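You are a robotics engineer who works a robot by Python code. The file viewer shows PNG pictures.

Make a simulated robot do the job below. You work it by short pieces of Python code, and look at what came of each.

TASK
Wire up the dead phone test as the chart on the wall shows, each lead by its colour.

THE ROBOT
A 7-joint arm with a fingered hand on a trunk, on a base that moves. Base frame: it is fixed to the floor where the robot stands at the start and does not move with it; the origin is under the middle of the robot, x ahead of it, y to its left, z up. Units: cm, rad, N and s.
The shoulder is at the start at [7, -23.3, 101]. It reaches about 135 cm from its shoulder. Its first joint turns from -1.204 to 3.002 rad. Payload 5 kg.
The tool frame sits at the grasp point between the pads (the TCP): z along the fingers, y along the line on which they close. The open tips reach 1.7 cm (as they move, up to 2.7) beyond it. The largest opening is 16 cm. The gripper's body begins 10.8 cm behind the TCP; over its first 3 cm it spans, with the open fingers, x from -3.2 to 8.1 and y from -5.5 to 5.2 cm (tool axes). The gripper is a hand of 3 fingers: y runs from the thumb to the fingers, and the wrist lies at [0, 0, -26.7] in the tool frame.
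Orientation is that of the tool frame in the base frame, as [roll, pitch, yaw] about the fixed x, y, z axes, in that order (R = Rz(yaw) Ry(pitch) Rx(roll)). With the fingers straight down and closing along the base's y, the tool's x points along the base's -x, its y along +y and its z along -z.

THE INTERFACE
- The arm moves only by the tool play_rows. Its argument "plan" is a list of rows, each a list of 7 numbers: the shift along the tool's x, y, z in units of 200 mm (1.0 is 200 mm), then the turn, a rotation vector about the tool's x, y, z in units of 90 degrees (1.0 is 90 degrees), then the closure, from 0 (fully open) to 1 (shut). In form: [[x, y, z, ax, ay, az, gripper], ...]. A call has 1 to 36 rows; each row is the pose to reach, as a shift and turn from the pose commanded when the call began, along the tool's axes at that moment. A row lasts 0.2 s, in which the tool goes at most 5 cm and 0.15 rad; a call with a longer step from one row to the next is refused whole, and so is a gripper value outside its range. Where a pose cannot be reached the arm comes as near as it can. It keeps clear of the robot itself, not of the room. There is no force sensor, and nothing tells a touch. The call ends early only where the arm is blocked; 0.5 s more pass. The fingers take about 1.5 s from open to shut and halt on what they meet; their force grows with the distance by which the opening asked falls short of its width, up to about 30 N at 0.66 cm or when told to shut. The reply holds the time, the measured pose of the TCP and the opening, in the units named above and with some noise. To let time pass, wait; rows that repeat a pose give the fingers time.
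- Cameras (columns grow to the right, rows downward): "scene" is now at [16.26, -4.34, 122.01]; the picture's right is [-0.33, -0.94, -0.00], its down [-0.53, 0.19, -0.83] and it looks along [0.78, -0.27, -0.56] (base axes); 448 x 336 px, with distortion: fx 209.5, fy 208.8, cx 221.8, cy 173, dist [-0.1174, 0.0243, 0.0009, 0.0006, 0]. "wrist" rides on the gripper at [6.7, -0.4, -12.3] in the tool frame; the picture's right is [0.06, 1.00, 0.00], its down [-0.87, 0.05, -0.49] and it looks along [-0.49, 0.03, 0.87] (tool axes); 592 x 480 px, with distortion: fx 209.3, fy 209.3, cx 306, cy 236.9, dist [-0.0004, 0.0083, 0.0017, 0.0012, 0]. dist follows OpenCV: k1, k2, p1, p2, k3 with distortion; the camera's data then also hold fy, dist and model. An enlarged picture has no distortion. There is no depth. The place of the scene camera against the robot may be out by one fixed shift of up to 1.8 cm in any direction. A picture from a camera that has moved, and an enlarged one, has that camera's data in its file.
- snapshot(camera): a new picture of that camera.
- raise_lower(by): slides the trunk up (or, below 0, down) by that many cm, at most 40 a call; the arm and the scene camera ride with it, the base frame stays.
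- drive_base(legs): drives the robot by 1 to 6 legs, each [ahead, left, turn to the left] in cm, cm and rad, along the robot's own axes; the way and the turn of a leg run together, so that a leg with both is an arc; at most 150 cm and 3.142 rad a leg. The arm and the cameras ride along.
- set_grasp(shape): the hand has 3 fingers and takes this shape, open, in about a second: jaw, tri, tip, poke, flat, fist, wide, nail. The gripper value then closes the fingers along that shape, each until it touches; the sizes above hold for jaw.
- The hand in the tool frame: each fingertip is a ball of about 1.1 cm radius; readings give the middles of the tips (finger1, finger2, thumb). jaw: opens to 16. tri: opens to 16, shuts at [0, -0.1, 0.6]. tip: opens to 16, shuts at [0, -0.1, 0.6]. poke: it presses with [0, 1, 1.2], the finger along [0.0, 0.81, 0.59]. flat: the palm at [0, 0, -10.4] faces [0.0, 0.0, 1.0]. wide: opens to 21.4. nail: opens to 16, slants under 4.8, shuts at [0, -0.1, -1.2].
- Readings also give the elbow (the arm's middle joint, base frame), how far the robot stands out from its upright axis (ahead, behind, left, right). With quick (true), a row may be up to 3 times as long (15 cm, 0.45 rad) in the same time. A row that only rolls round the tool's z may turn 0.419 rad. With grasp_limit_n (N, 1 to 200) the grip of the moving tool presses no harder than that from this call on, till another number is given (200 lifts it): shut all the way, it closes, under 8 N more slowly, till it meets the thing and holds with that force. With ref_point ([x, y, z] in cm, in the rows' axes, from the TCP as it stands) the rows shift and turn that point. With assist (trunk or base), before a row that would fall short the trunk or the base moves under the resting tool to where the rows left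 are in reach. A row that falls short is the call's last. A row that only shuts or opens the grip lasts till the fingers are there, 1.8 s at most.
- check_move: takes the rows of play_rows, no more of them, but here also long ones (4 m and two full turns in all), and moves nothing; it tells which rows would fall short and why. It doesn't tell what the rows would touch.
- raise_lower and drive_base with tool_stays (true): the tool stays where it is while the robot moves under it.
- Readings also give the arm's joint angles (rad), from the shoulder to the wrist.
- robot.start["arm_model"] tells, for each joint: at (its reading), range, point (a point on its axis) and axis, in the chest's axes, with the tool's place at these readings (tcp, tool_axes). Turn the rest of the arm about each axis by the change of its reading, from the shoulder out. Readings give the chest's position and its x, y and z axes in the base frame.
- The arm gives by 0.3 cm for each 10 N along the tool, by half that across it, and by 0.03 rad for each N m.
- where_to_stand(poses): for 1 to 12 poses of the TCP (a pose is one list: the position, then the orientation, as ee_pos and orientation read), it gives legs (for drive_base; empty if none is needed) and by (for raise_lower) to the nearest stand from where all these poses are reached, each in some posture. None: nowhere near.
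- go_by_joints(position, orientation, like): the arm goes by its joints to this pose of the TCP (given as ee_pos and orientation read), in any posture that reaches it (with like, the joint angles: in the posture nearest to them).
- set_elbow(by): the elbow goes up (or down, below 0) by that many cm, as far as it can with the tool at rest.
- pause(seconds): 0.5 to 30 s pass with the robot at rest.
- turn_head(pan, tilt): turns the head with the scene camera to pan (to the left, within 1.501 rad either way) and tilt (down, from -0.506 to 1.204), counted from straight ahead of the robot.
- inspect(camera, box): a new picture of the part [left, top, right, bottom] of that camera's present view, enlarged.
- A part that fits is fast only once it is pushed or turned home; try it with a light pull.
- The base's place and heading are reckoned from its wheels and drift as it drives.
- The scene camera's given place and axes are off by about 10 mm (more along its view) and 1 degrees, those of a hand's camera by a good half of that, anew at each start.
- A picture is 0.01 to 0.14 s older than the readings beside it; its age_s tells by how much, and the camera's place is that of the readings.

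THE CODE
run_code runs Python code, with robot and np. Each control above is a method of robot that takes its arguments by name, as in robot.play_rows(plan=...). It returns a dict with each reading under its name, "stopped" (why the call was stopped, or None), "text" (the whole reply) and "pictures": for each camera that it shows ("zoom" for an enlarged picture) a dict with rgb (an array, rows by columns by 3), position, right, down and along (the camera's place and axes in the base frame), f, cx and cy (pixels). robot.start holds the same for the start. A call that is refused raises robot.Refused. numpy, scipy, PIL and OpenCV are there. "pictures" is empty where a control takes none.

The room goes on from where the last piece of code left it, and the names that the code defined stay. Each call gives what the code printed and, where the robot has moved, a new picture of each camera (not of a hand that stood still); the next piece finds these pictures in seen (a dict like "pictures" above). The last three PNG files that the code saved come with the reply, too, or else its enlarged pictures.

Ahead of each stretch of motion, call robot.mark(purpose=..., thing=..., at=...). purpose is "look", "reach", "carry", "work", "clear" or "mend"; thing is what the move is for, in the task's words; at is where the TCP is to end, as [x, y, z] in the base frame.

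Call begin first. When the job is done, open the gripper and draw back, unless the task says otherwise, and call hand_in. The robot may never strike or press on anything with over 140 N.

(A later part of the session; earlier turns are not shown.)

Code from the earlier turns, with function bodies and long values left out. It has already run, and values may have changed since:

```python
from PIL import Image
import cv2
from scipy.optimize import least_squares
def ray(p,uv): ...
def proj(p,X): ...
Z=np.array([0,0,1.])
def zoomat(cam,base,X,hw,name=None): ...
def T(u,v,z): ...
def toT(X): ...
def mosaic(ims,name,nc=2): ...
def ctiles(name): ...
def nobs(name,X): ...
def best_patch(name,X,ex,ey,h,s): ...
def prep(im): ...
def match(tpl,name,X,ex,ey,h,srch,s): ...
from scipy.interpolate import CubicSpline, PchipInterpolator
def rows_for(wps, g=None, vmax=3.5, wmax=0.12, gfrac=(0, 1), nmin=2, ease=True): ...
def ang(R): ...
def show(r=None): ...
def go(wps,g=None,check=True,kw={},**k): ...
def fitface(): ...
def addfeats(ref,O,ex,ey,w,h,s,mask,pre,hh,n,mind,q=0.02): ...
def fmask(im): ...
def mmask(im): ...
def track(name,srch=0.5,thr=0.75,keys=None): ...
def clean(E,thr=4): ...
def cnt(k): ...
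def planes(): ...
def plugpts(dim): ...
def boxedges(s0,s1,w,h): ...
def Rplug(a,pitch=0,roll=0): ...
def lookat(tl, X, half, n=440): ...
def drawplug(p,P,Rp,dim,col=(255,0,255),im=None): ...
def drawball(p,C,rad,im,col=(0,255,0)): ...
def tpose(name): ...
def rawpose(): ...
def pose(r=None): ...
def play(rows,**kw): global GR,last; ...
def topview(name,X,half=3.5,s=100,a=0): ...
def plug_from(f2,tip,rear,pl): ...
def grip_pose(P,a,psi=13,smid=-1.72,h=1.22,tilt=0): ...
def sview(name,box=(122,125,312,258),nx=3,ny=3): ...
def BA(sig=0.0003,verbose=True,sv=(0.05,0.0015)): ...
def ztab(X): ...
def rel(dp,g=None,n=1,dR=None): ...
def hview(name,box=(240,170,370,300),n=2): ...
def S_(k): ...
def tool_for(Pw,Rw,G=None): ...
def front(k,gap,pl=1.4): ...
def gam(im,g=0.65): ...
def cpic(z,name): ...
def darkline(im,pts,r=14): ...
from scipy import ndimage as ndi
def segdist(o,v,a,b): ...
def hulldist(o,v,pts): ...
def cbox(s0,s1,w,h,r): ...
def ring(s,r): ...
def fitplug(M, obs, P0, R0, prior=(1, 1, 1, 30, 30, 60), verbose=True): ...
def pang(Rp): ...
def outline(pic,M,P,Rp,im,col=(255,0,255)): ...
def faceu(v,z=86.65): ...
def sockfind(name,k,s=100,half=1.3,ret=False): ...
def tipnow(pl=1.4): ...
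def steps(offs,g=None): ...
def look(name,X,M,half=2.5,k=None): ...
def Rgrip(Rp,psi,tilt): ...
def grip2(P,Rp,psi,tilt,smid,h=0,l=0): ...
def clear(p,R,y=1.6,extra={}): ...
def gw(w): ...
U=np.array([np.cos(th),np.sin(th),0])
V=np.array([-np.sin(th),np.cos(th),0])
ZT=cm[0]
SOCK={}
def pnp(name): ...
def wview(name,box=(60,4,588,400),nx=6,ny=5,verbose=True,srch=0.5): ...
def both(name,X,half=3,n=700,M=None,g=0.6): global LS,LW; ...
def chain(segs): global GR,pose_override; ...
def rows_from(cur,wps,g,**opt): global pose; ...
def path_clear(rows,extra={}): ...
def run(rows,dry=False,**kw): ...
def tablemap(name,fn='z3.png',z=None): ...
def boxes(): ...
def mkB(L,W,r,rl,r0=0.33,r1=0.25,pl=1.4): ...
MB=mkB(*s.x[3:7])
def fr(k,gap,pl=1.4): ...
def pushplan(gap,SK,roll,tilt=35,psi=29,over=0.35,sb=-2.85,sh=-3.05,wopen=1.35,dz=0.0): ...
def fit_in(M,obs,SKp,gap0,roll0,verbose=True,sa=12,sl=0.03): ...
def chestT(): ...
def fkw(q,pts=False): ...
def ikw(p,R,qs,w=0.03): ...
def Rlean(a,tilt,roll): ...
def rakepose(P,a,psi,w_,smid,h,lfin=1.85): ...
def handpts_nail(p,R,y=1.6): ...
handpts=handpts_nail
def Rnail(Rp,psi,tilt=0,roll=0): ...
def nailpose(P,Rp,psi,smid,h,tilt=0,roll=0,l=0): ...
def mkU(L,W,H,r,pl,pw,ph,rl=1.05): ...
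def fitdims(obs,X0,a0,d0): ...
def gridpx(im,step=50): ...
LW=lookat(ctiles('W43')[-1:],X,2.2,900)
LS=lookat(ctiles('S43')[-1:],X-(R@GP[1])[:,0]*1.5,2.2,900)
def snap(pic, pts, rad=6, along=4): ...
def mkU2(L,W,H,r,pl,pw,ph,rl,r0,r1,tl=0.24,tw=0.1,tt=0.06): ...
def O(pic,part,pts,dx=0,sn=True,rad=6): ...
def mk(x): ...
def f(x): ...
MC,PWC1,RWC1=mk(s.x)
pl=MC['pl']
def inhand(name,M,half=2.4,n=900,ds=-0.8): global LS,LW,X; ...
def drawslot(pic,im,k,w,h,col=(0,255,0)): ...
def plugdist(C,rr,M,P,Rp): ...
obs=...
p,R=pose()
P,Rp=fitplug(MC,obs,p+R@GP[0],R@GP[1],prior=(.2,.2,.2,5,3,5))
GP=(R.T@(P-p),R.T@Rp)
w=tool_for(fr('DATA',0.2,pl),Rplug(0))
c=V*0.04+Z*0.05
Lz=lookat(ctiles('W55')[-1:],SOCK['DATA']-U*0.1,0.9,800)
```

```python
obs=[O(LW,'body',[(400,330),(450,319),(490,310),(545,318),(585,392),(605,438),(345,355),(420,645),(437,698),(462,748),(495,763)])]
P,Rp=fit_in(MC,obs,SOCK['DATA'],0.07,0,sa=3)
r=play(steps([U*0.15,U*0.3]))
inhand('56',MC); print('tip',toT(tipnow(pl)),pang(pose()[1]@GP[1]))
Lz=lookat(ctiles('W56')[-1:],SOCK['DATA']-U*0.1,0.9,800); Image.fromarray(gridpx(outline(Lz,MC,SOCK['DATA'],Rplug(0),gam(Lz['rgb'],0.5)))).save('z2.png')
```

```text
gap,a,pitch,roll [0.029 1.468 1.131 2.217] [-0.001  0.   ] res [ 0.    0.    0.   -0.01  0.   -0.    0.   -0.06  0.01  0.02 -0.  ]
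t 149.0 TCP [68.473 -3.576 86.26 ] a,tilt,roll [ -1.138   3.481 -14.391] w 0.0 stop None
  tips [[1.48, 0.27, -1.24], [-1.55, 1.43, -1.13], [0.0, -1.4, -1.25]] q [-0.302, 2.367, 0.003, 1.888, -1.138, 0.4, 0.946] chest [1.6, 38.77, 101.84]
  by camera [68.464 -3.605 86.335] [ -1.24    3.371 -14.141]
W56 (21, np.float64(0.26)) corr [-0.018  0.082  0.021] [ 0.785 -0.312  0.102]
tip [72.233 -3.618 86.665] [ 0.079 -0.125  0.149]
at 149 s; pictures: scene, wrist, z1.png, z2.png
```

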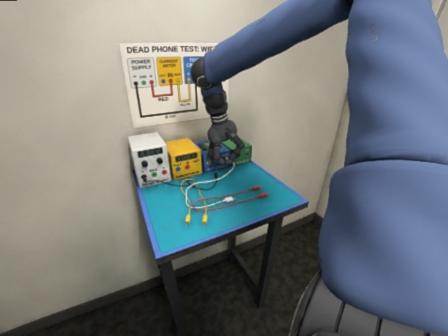

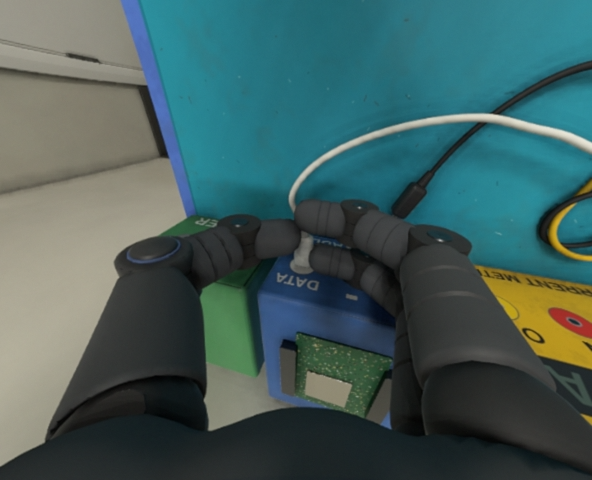

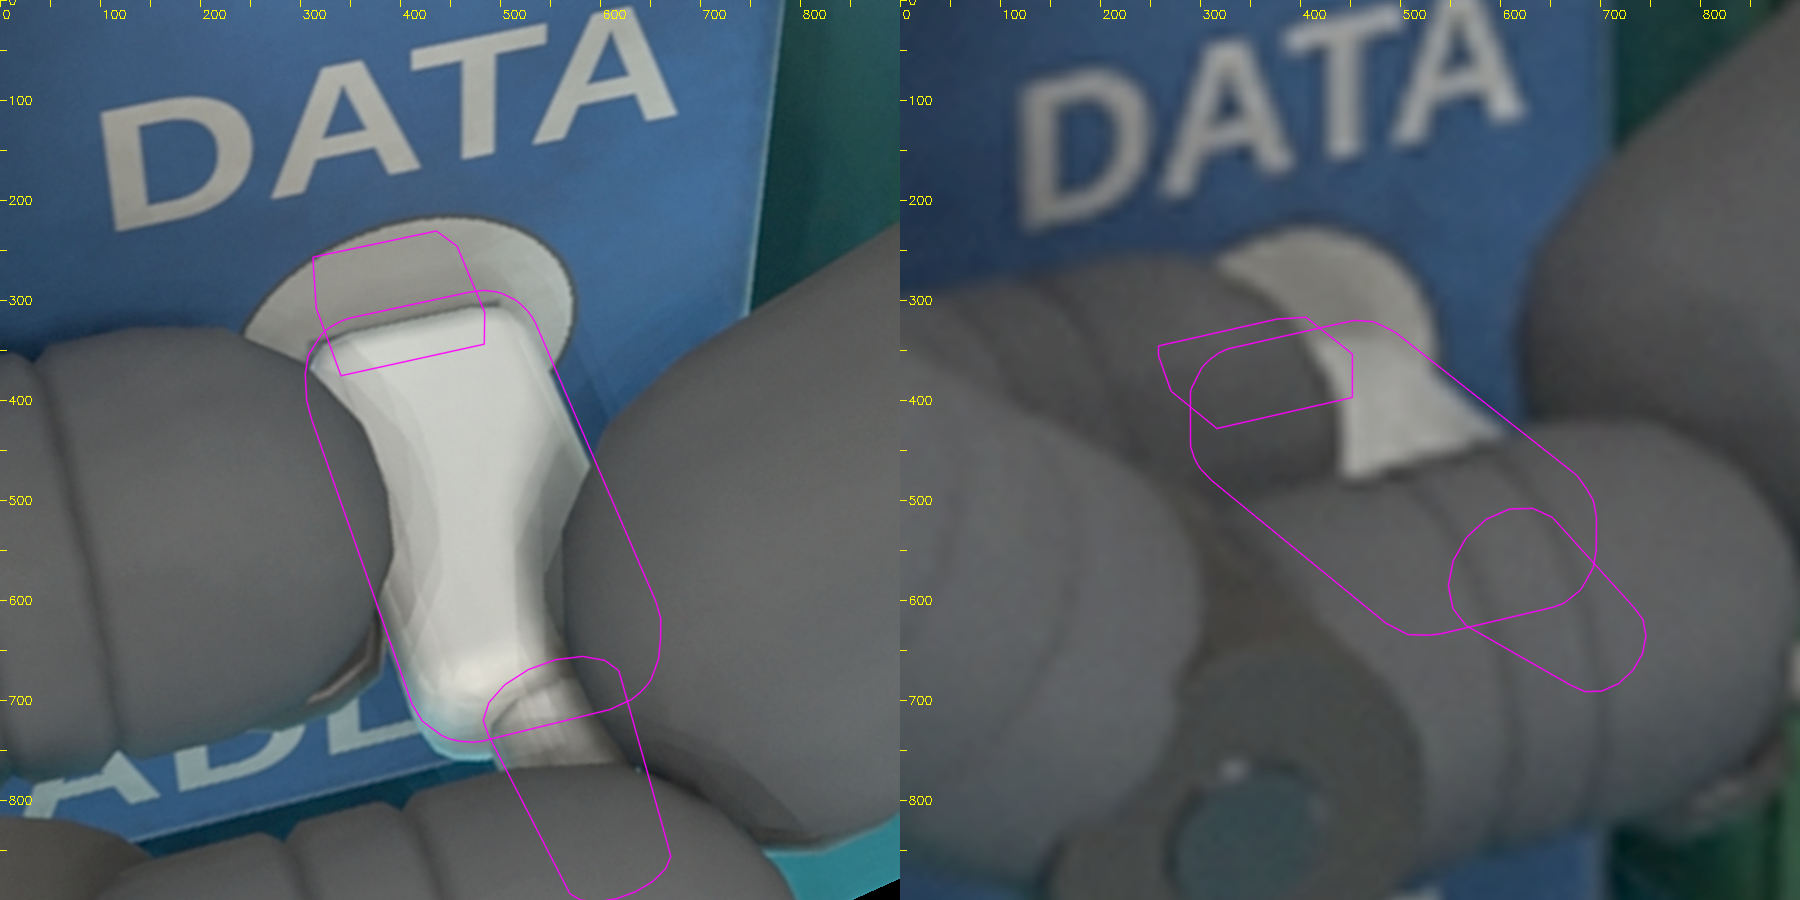

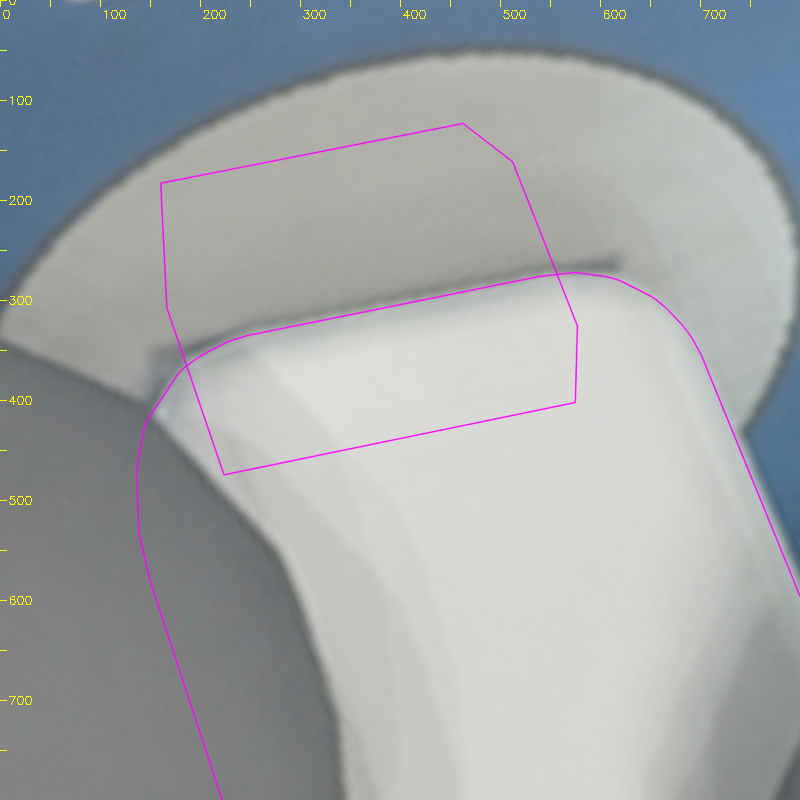

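```python
r=play(steps([-U*0.3,-U*0.56]))
inhand('57',MC); print('tip',toT(tipnow(pl)),pang(pose()[1]@GP[1]))
Lz=lookat(ctiles('W57')[-1:],SOCK['DATA']-U*0.1,0.9,600)
S=robot.snapshot(camera='scene')['pictures']['scene']; W=robot.snapshot(camera='wrist')['pictures']['wrist']
XB=T(67.2,3.0,ZT+0.6); La=lookat([cpic(zoomat('scene',S,XB,25),'S57')],XB,3,600); Lb=lookat([cpic(zoomat('wrist',W,XB,58),'W57')],XB,3,600)
mosaic([gridpx(outline(Lz,MC,SOCK['DATA'],Rplug(0),gam(Lz['rgb'],0.5))),gridpx(gam(La['rgb'],0.55)),gridpx(gam(Lb['rgb'],0.55))],'z2.png',3)
tablemap('S57')
```

```text
t 149.6 TCP [68.462 -3.548 86.26 ] a,tilt,roll [ -1.335   3.655 -14.103] w 0.0 stop None
  tips [[1.48, 0.27, -1.24], [-1.55, 1.43, -1.13], [0.0, -1.4, -1.25]] q [-0.297, 2.365, 0.003, 1.895, -1.138, 0.394, 0.949] chest [1.67, 38.79, 101.83]
  by camera [68.575 -3.525 86.319] [ -1.337   3.572 -14.124]
W57 (21, np.float64(0.2)) corr [-0.087 -0.009 -0.042] [ 1.357  0.372 -0.7  ]
tip [72.228 -3.602 86.673] [0.08  0.018 0.169]
at 150 s; pictures: scene, wrist, z1.png, z2.png, z3.png
```

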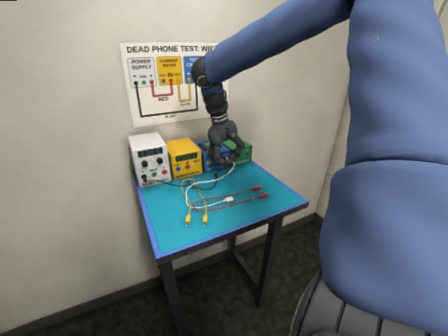

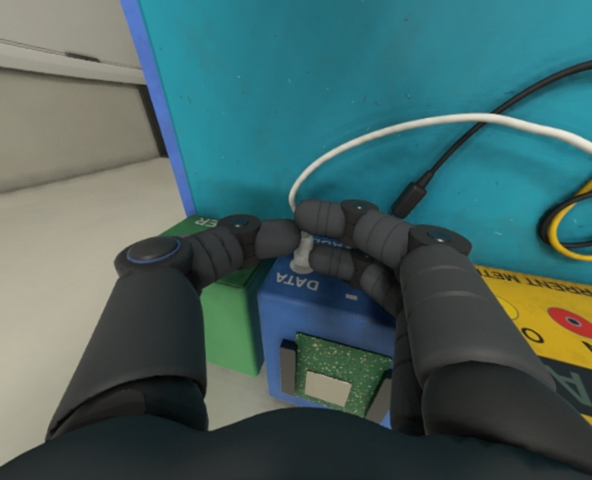

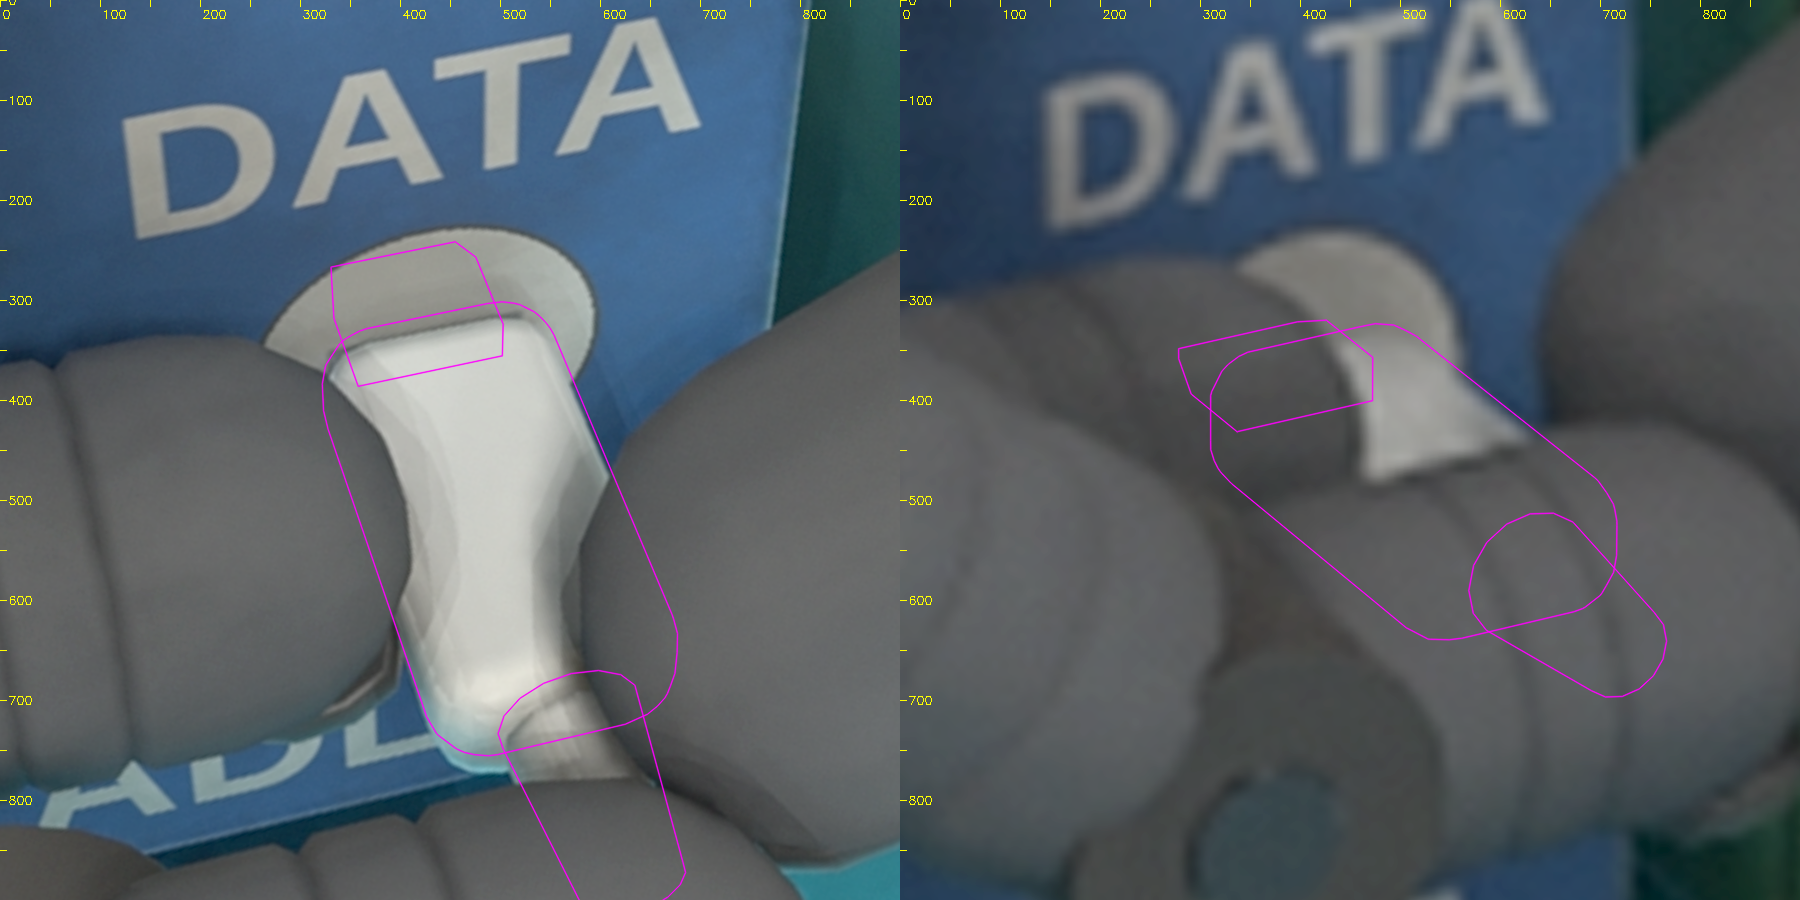

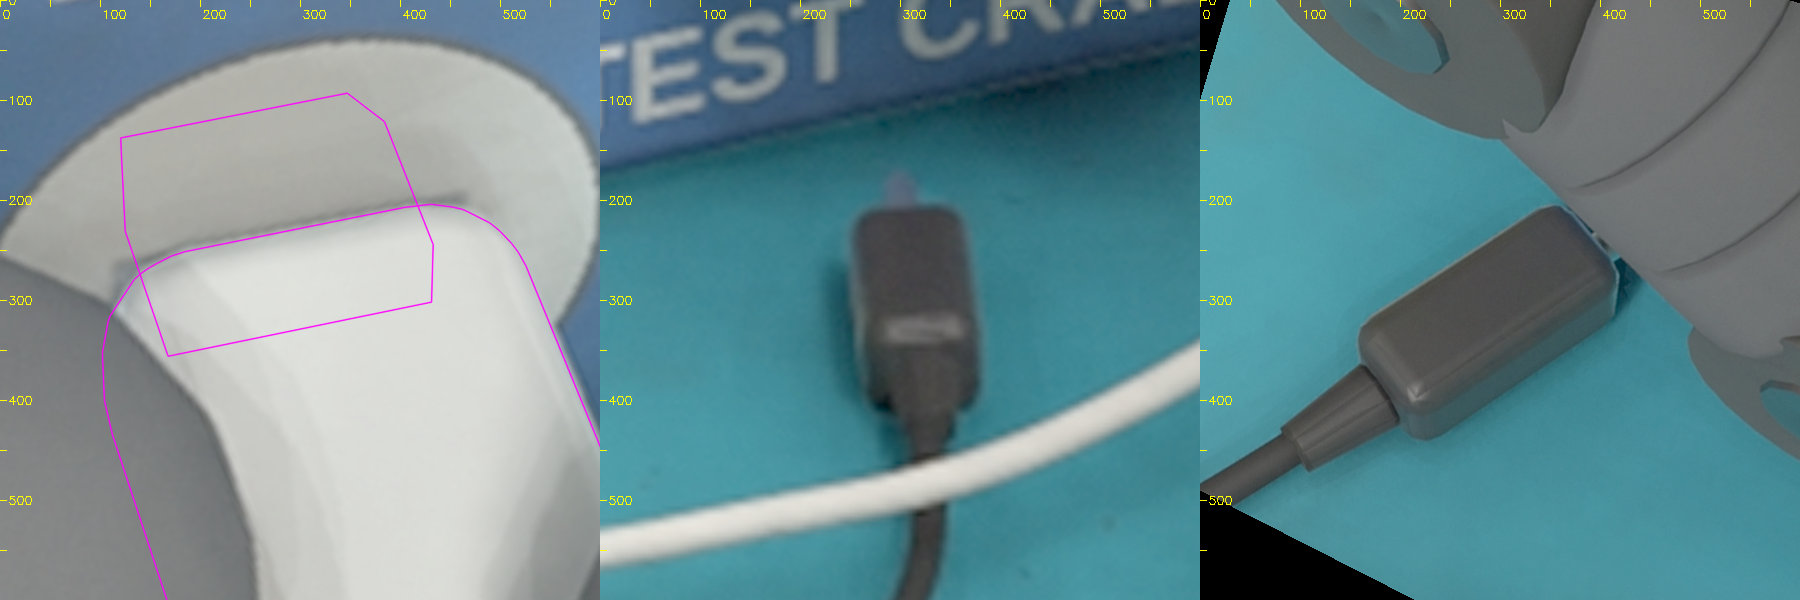

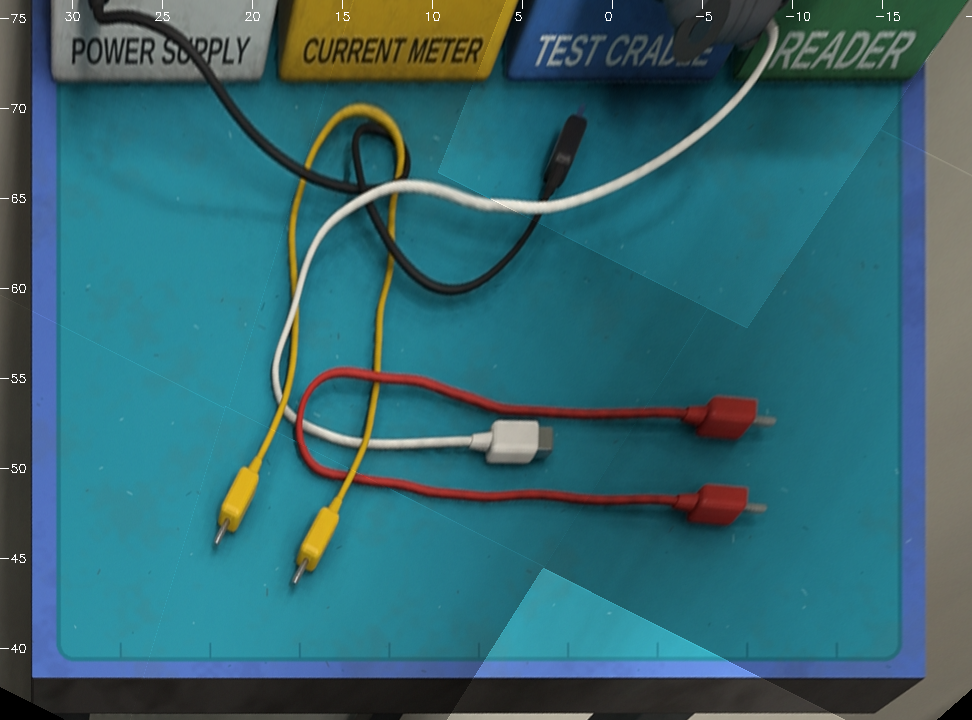

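```python
obs=[O(Lb,'body',[(1400,297),(1460,257),(1520,217),(1552,205),(1614,290),(1580,337),(1520,378),(1460,421),(1425,439),(1360,345)],1200),O(Lb,'rel',[(1340,385),(1300,415),(1370,438),(1330,461)],1200),
 O(La,'body',[(852,260),(855,340),(900,206),(940,205),(970,260),(977,350)],600)]
PB,RB=fitplug(MB,obs,T(68.2,2.7,ZT+0.6),Rplug(-22),prior=(1,1,.05,20,2,2))
PB=T(*toT(PB)[:2],ZT+0.595); RB=Rplug(pang(RB)[0])
gp=nailpose(PB,RB,11,-1.95,0.08,tilt=2,roll=-8); print(clear(*gp,2.2),[(RB.T@(gp[0]+gp[1]@np.array(t)-PB)).round(2) for t in ([1.5,2.2,-1.2],[-1.5,2.2,-1.2],[0,-2.25,-1.27])])
p,R=pose()
robot.mark(purpose='clear',thing='white lead small plug',at=[float(x) for x in p+Z*2.2-U*0.5])
r=play([[0,0,0,0,0,0,gw(2.2)]],grasp_limit_n=10)
p,R=pose()
hv=(gp[0]+Z*4.6,gp[1])
robot.mark(purpose='reach',thing='black lead plug',at=[float(x) for x in hv[0]])
r=run(chain([([(p+Z*1.0-U*0.15,R),(p+Z*2.4-U*0.8+V*0.8,R),((p+hv[0])/2+Z*2.0+V*0.5,hv[1]),hv],None,dict(vmax=1.6))]))
both('58',SOCK['DATA']-U*1.5,3,700); mosaic([outline(l,MC,SOCK['DATA'],Rplug(0),gam(l['rgb'],0.7)) for l in (LW,LS)],'z1.png')
tablemap('S58')
```

```text
res [ 0.   -0.   -0.    0.02  0.05 -0.01 -0.02 -0.02 -0.    0.03  0.01  0.01  0.05  0.04  0.01 -0.01 -0.02  0.01  0.05 -0.03]
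front [68.101  2.532 82.756] tip [69.408  2.031 82.77 ] a,pitch,roll [-20.98    0.563   1.296] sig [0.019 0.018 0.024] [0.635 1.495 1.552]
{'meter': 1.68, 'cradle': 2.74, 'mat': 0.24} [array([-4.63,  1.94,  0.72]), array([-1.69,  2.52,  0.75]), array([-2.31, -2.08,  1.44])]
t 150.7 TCP [68.419 -3.522 86.28 ] a,tilt,roll [ -1.221   3.655 -14.103] w 2.1 stop None
  tips [[1.56, 2.21, -1.17], [-1.55, 2.23, -1.18], [0.02, -2.32, -1.32]] q [-0.295, 2.365, 0.003, 1.895, -1.138, 0.396, 0.949] chest [1.69, 38.78, 101.83]
  by camera [68.539 -3.495 86.338] [ -1.225   3.498 -14.09 ]
9 rows; every row is in reach {'meter': 0.46, 'cradle': 0.26, 'board': 2.46, 'reader': 1.96, 'mat': 3.89}
t 152.7 TCP [65.415  3.365 87.15 ] a,tilt,roll [-10.099   0.41   -8.456] w 2.09 stop None
  tips [[1.56, 2.21, -1.17], [-1.55, 2.23, -1.18], [0.02, -2.32, -1.32]] q [-0.304, 2.353, 0.108, 1.934, -1.166, 0.513, 1.178] chest [1.69, 38.79, 101.83]
  by camera [65.494  3.419 87.19 ] [-10.056   0.404  -8.397]
W58 (33, np.float64(0.2)) corr [-0.082 -0.006  0.014] [ 0.375 -0.717 -1.192]
at 153 s; pictures: scene, wrist, z1.png, z3.png
```

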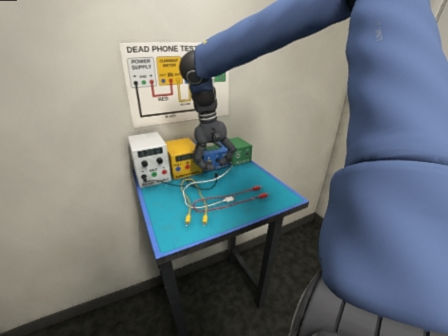

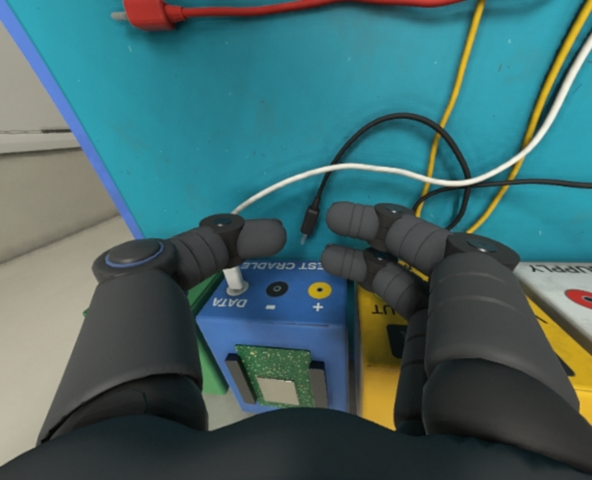

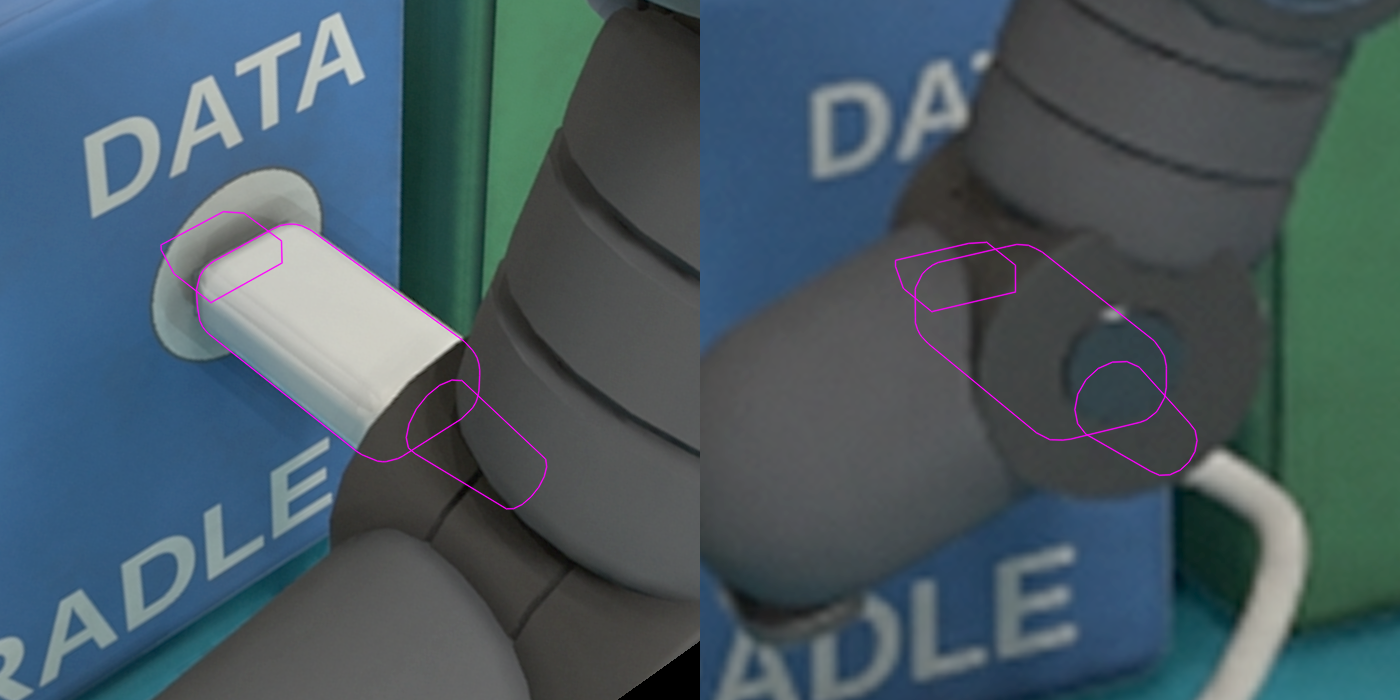

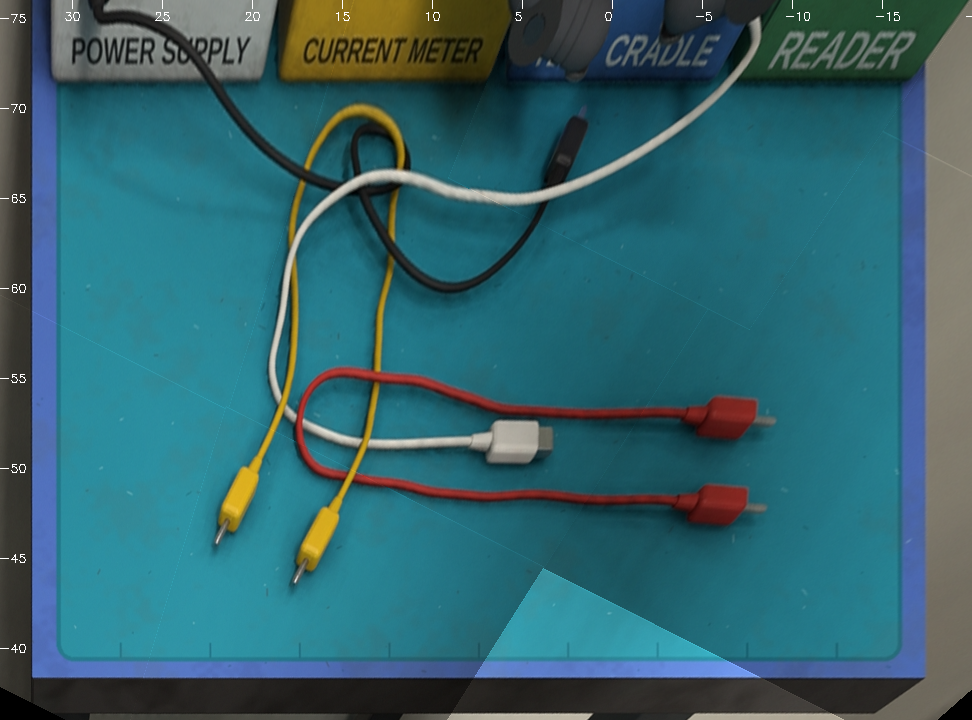

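```python
Wf=cpic(robot.snapshot(camera='wrist')['pictures']['wrist'],'W58')
def onplane(o,v,z): return o+v*(z-o[2])/v[2]
def curve3(nameS,mappts,pic,picpts,zmap=None):
    o=ctiles(nameS)[0]['position']; zm=ZT+0.2 if zmap is None else zmap
    pp=np.array(picpts,float); t=np.r_[0,np.cumsum(np.linalg.norm(np.diff(pp,axis=0),axis=1))]; dense=PchipInterpolator(t,pp)(np.linspace(0,t[-1],600)); out=[]
    for x,y in mappts:
        Xm=T(76-y/18,34-x/18,zm); v=Xm-o; zs=np.linspace(ZT,ZT+8,161); Q=np.array([onplane(o,v,z) for z in zs]); uv=proj(pic,Q)
        d=np.linalg.norm(uv[:,None]-dense[None],axis=2).min(1); out.append(Q[d.argmin()]); print(toT(out[-1]).round(1),d.min().round(1))
    return np.array(out)
wc=curve3('S58',[(750,40),(730,80),(690,120),(640,155),(580,185),(520,199),(460,193),(395,175),(345,190),(305,225),(286,280)],Wf,[(233,213),(255,198),(280,184),(310,173),(350,166),(390,170),(430,181),(460,184),(490,175),(525,152),(550,118),(570,78),(590,40)])
C,rr=handpts(*gp,2.2); print((np.linalg.norm(C[:,None]-wc[None],axis=2)-rr[:,None]).min(0).round(1))
for t in ([0,-2.25,-1.27],[0,-4.85,-1.8],[0,-7,-5.1],[1.5,2.2,-1.2],[1.5,4.8,-1.75],[1.5,7,-5.1]): print(toT(gp[0]+gp[1]@np.array(t)).round(1))
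```

```text
[63.8 -2.  88.2] 13.5
[64.4 -2.4 86.7] 6.5
[64.1 -1.4 85.6] 0.3
[63.1  0.7 85.1] 0.3
[62.4  3.4 84.5] 0.1
[62.2  6.3 84.2] 0.2
[62.7  9.4 84. ] 0.6
[63.8 12.9 83.9] 0.3
[63.8 15.3 83.4] 0.3
[62.2 17.4 83.2] 0.1
[59.8 18.3 82.8] 0.3
[-0.6 -0.7 -0.7  0.8  2.3  1.3  1.1  2.1  4.1  6.5  8.5]
[65.2  1.4 84.2]
[64.8 -1.  85.1]
[64.5 -2.7 88.6]
[64.5  6.  83.4]
[64.9  8.6 83.6]
[65.4 11.2 86.6]
at 153 s; pictures: none, as the robot has not moved
```

```python
r=run(chain([([(gp[0]+Z*2.6+U*0.7,gp[1]),(gp[0]+Z*1.3+U*0.35,gp[1]),(gp[0]+Z*0.45,gp[1])],None,dict(vmax=1.2))]))
both('59',PB-RB[:,0]*1.0,2.4,900)
mosaic([gridpx(outline(l,MB,PB,RB,gam(l['rgb'],0.55))) for l in (LW,LS)],'z1.png')
p,R=pose(); print('err',(RB.T@(p-gp[0])).round(3))
```

```text
6 rows; every row is in reach {'meter': 1.19, 'cradle': 2.06, 'mat': 0.69}
t 154.4 TCP [65.569  3.599 82.92 ] a,tilt,roll [-10.047   0.468  -8.055] w 2.09 stop None
  tips [[1.56, 2.21, -1.17], [-1.55, 2.23, -1.18], [0.02, -2.32, -1.32]] q [-0.351, 2.316, 0.108, 1.953, -1.127, 0.454, 1.21] chest [1.7, 38.79, 101.83]
  by camera [65.493  3.388 82.979] [-9.993  0.414 -7.861]
W59 (27, np.float64(0.21)) corr [0.099 0.107 0.016] [ 0.797 -0.606  0.52 ]
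err [0.021 0.055 0.416]
at 154 s; pictures: scene, wrist, z1.png
```

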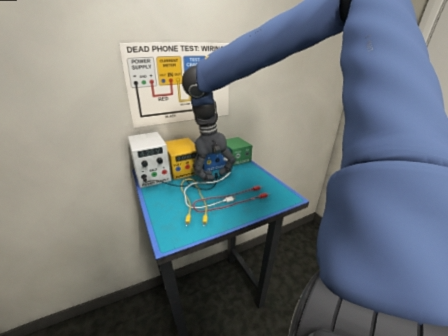

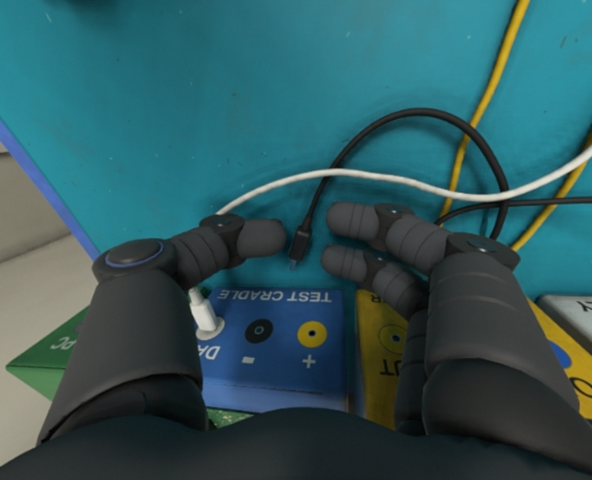

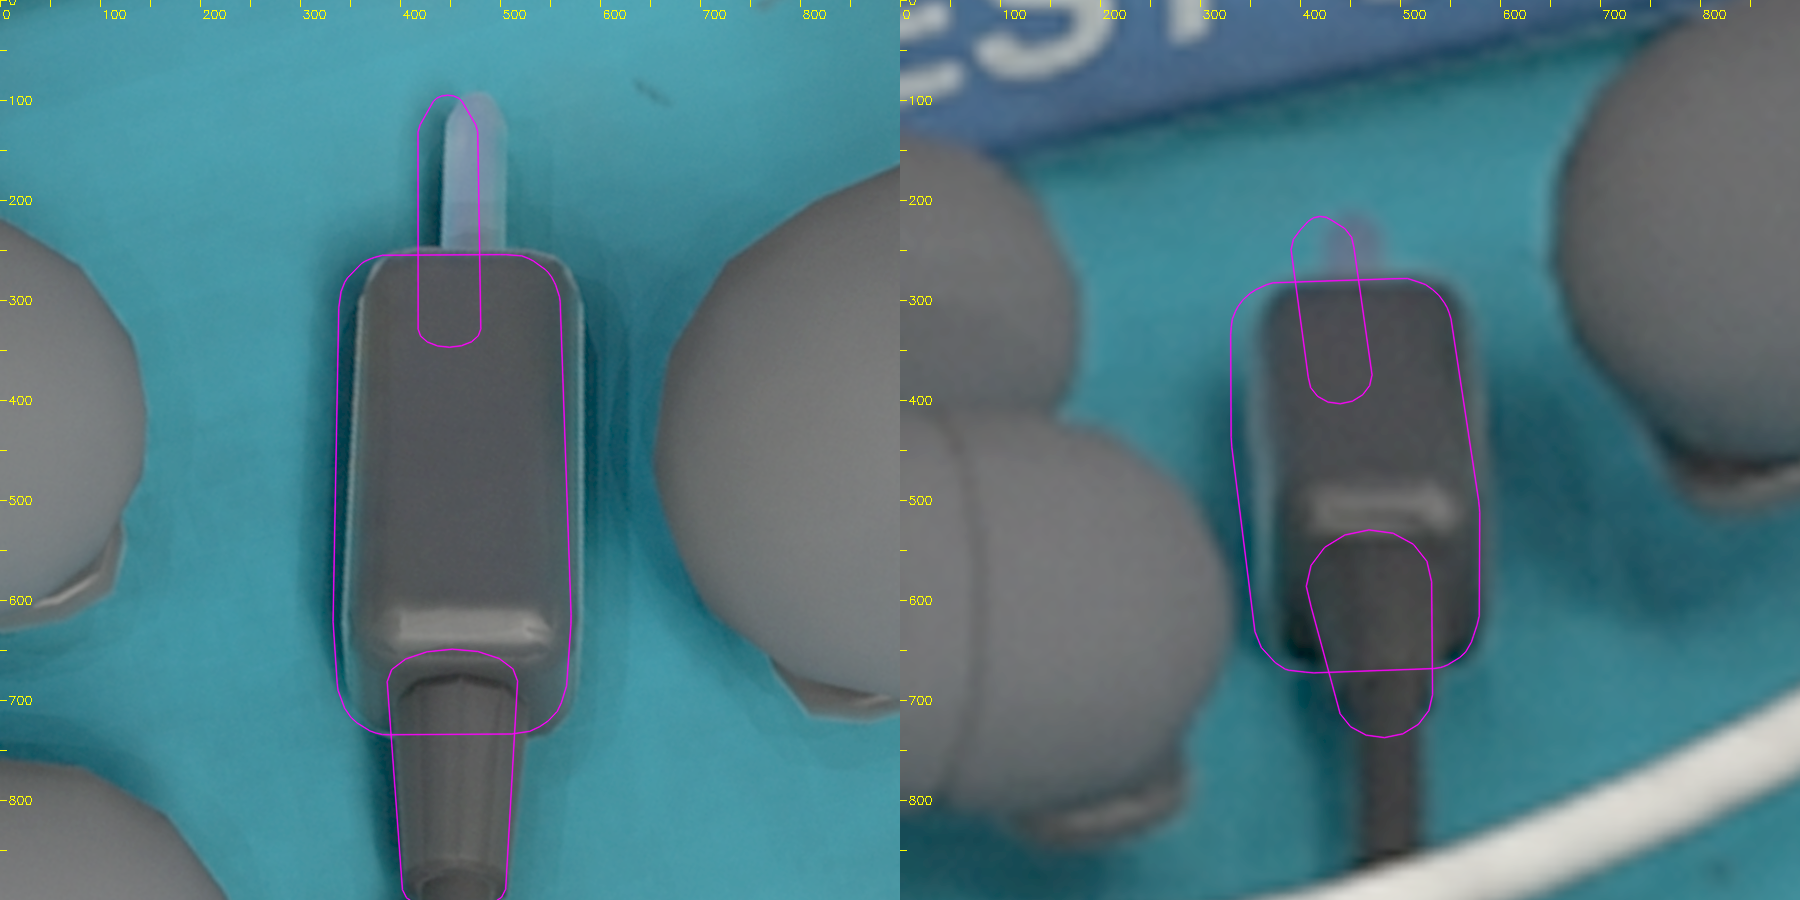

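```python
def snap(pic,pts,rad=6,along=4,ch=None):
    rgb=pic['rgb'].astype(np.float32)
    g=rgb[...,0]**0.6 if ch is None else (rgb[...,0]-rgb[...,2])/(rgb.sum(2)+30)*100
    g=cv2.GaussianBlur(g,(0,0),1.5 if ch is None else 2.5); gx=cv2.Sobel(g,cv2.CV_32F,1,0); gy=cv2.Sobel(g,cv2.CV_32F,0,1); out=[]
    for x,y in pts:
        sl=(slice(max(0,int(y)-rad),int(y)+rad+1),slice(max(0,int(x)-rad),int(x)+rad+1)); G=np.c_[gx[sl].ravel(),gy[sl].ravel()]
        n=np.linalg.eigh(G.T@G)[1][:,1]; t=np.arange(-rad,rad+.01,.25); s=np.arange(-along,along+1)
        P=np.array([x,y])+t[:,None,None]*n+s[None,:,None]*np.array([-n[1],n[0]])
        d=abs((ndi.map_coordinates(gx,[P[...,1],P[...,0]],order=1)*n[0]+ndi.map_coordinates(gy,[P[...,1],P[...,0]],order=1)*n[1]).mean(1))
        out.append(tuple(np.array([x,y])+t[d.argmax()]*n))
    return out
def O(pic,part,pts,dx=0,sn=True,rad=6,ch=None):
    pts=[(x-dx,y) for x,y in pts]; return (pic,part,snap(pic,pts,rad,ch=ch) if sn else pts)
def mkB2(L,W,r,pl,pd,rl,r0,r1):
    return dict(body=(cbox(-L,0,W,W,r),r),pin=(np.vstack([ring(-0.1,pd/2),ring(pl-0.25,pd/2),ring(pl-0.06,pd*0.3),ring(pl,pd*0.12)]),0.0),rel=(np.vstack([ring(-L,r0),ring(-L-rl,r1)]),0.0),end=(ring(-L-rl,r1),0.0),tail=(np.vstack([ring(-L-rl,0.001),ring(-L-rl-0.001,0.001)]),0.0),pl=pl,H=W,W=W)
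obs=[O(LW,'body',[(410,246),(530,248),(568,265),(584,330),(584,450),(583,580),(580,680),(555,730),(370,725),(341,640),(346,520),(352,400),(357,310),(372,262)],ch=1),
 O(LW,'pin',[(443,150),(442,220),(507,150),(506,220),(478,92)],ch=1),O(LW,'rel',[(393,780),(399,860),(523,780),(513,860)],ch=1),
 O(LS,'body',[(1255,330),(1262,480),(1268,600),(1290,278),(1420,274),(1478,350),(1487,500),(1487,600),(1455,668),(1305,668)],900,rad=8,ch=1),O(LS,'pin',[(1350,212)],900,rad=8,ch=1)]
rs=[(ray(pic,q),part) for pic,part,pts in obs for q in pts]
d0=np.array([2.5,1.19,.28,1.4,.345,1.0,.35,.27])
def mk(x):
    M=mkB2(*x[6:]); P=T(x[0],x[1],ZT+x[7]/2+x[3]); return M,P,Rplug(x[2],x[4],x[5])
def f(x):
    M,P,Rp=mk(x); return np.r_[[(hulldist(o,v,M[part][0]@Rp.T+P)-M[part][1])/0.01 for (o,v),part in rs],(x[6:]-d0)/0.06,x[3]/0.02,x[4]/1,x[5]/1]
s=least_squares(f,[68.1,2.45,-22,0,0,0,*d0],loss='soft_l1'); print(s.x.round(3),(s.fun[:-11]).round(0))
MB2,P,Rp=mk(s.x)
mosaic([gridpx(outline(l,MB2,P,Rp,gam(l['rgb'],0.55))) for l in (LW,LS)],'z1.png')
```

```text
[ 68.081   2.407 -22.851  -0.024  -1.611   0.478   2.57    1.204   0.288   1.483   0.361   0.999   0.348   0.255] [ 0.  1.  0.  1.  0.  0.  1.  1.  0.  0.  0.  1.  1.  0.  0.  0. -0.  0.  0.  0.  0. -0. -0. -6. -1.  0. -4. -3. -1.  2. -6.  1. -4. -0.]
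at 154 s; pictures: z1.png
```

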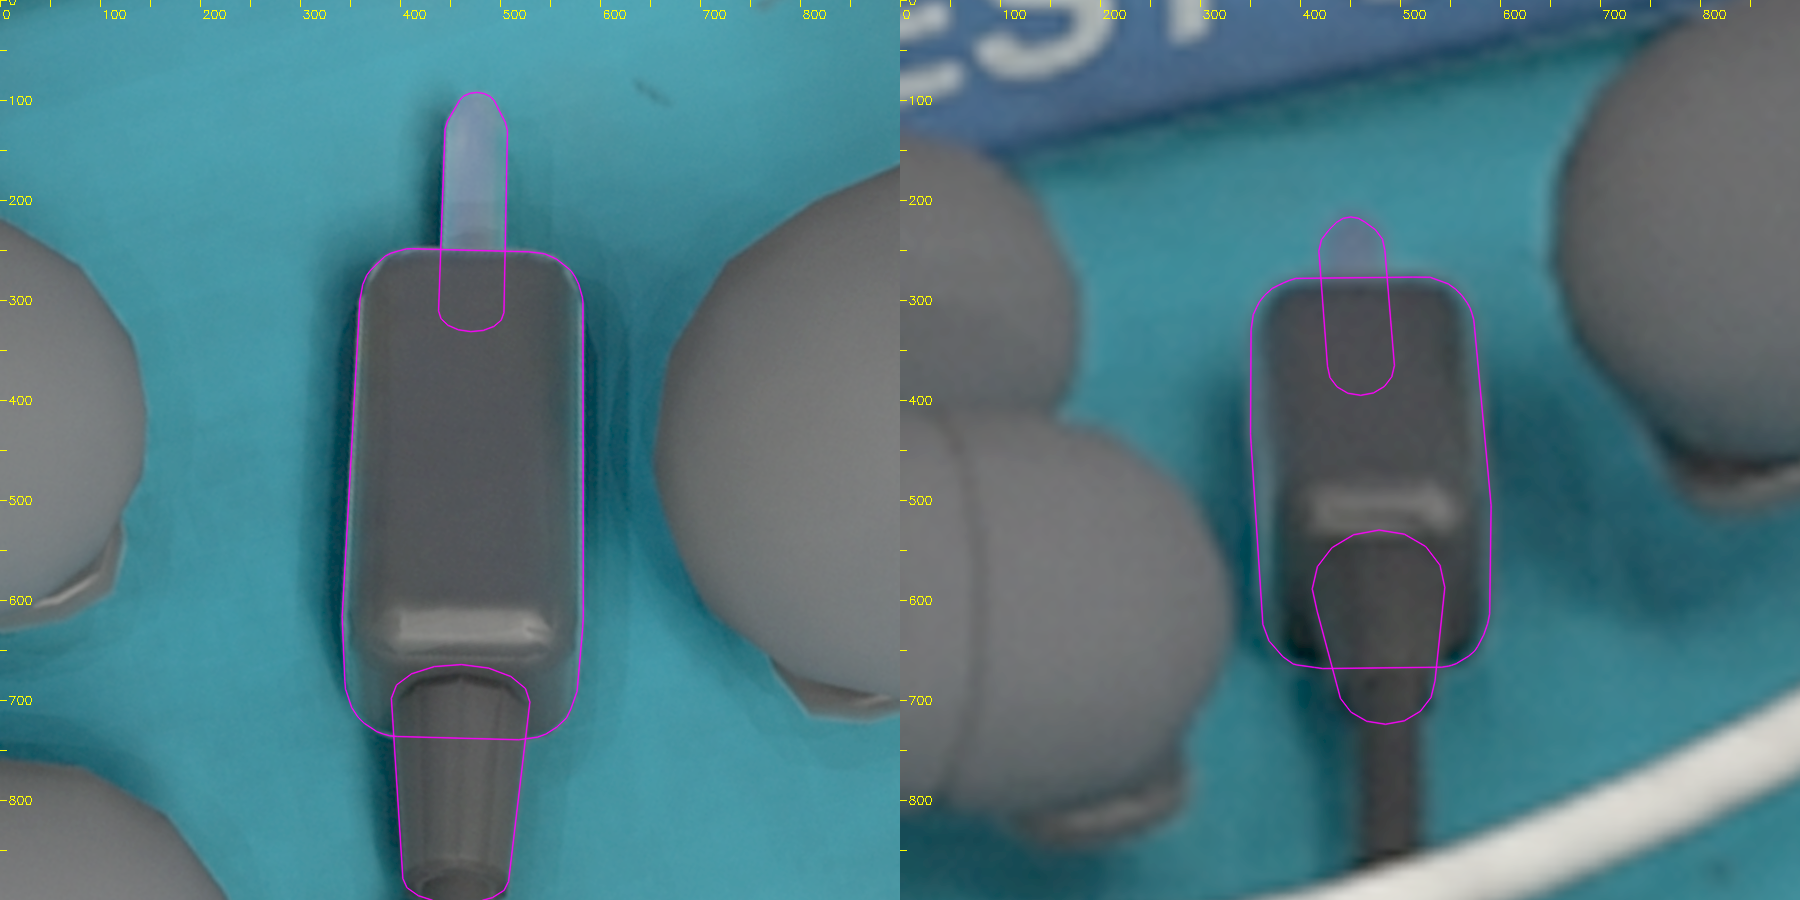

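```python
MB=mkB2(2.58,1.2,0.295,1.47,0.36,1.0,0.34,0.255); plb=1.47
PB=T(*toT(P)[:2],ZT+0.6); RB=Rplug(pang(Rp)[0])
gp=nailpose(PB,RB,11,-2.03,0.06,tilt=2,roll=-8)
robot.mark(purpose='reach',thing='black lead plug',at=[float(x) for x in gp[0]])
r=run(chain([([gp],None,dict(vmax=0.5)),(None,1.0,{})]),grasp_limit_n=6)
GP=(gp[1].T@(PB-gp[0]),gp[1].T@RB)
robot.mark(purpose='carry',thing='black lead plug',at=[float(x) for x in gp[0]+Z*2.2])
r=play(steps([Z*0.2,Z*0.6,Z*1.3,Z*2.2]),grasp_limit_n=22)
inhand('60',MB,half=2.6,ds=-0.9)
```

```text
3 rows; every row is in reach {'meter': 1.57, 'cradle': 2.62, 'mat': 0.23}
t 156.5 TCP [65.508  3.51  82.48 ] a,tilt,roll [-11.42    0.82   -8.513] w 0.24 stop None
  tips [[1.46, 0.66, -1.23], [-1.51, 1.2, -1.24], [0.03, -1.59, -1.45]] q [-0.361, 2.32, 0.113, 1.955, -1.129, 0.447, 1.237] chest [1.69, 38.79, 101.83]
  by camera [65.552  3.457 82.627] [-11.377   0.679  -8.587]
t 157.9 TCP [65.463  3.406 84.73 ] a,tilt,roll [-11.418   0.82   -8.398] w 0.0 stop None
  tips [[1.53, 0.13, -1.49], [-1.42, 1.26, -0.98], [0.0, -1.28, -1.32]] q [-0.332, 2.332, 0.112, 1.948, -1.15, 0.476, 1.22] chest [1.69, 38.79, 101.83]
  by camera [65.425  3.492 84.821] [-11.387   0.649  -8.487]
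W60 (32, np.float64(0.19)) corr [-0.078 -0.001  0.067] [ 0.339  0.953 -0.383]
at 158 s; pictures: scene, wrist, z1.png
```

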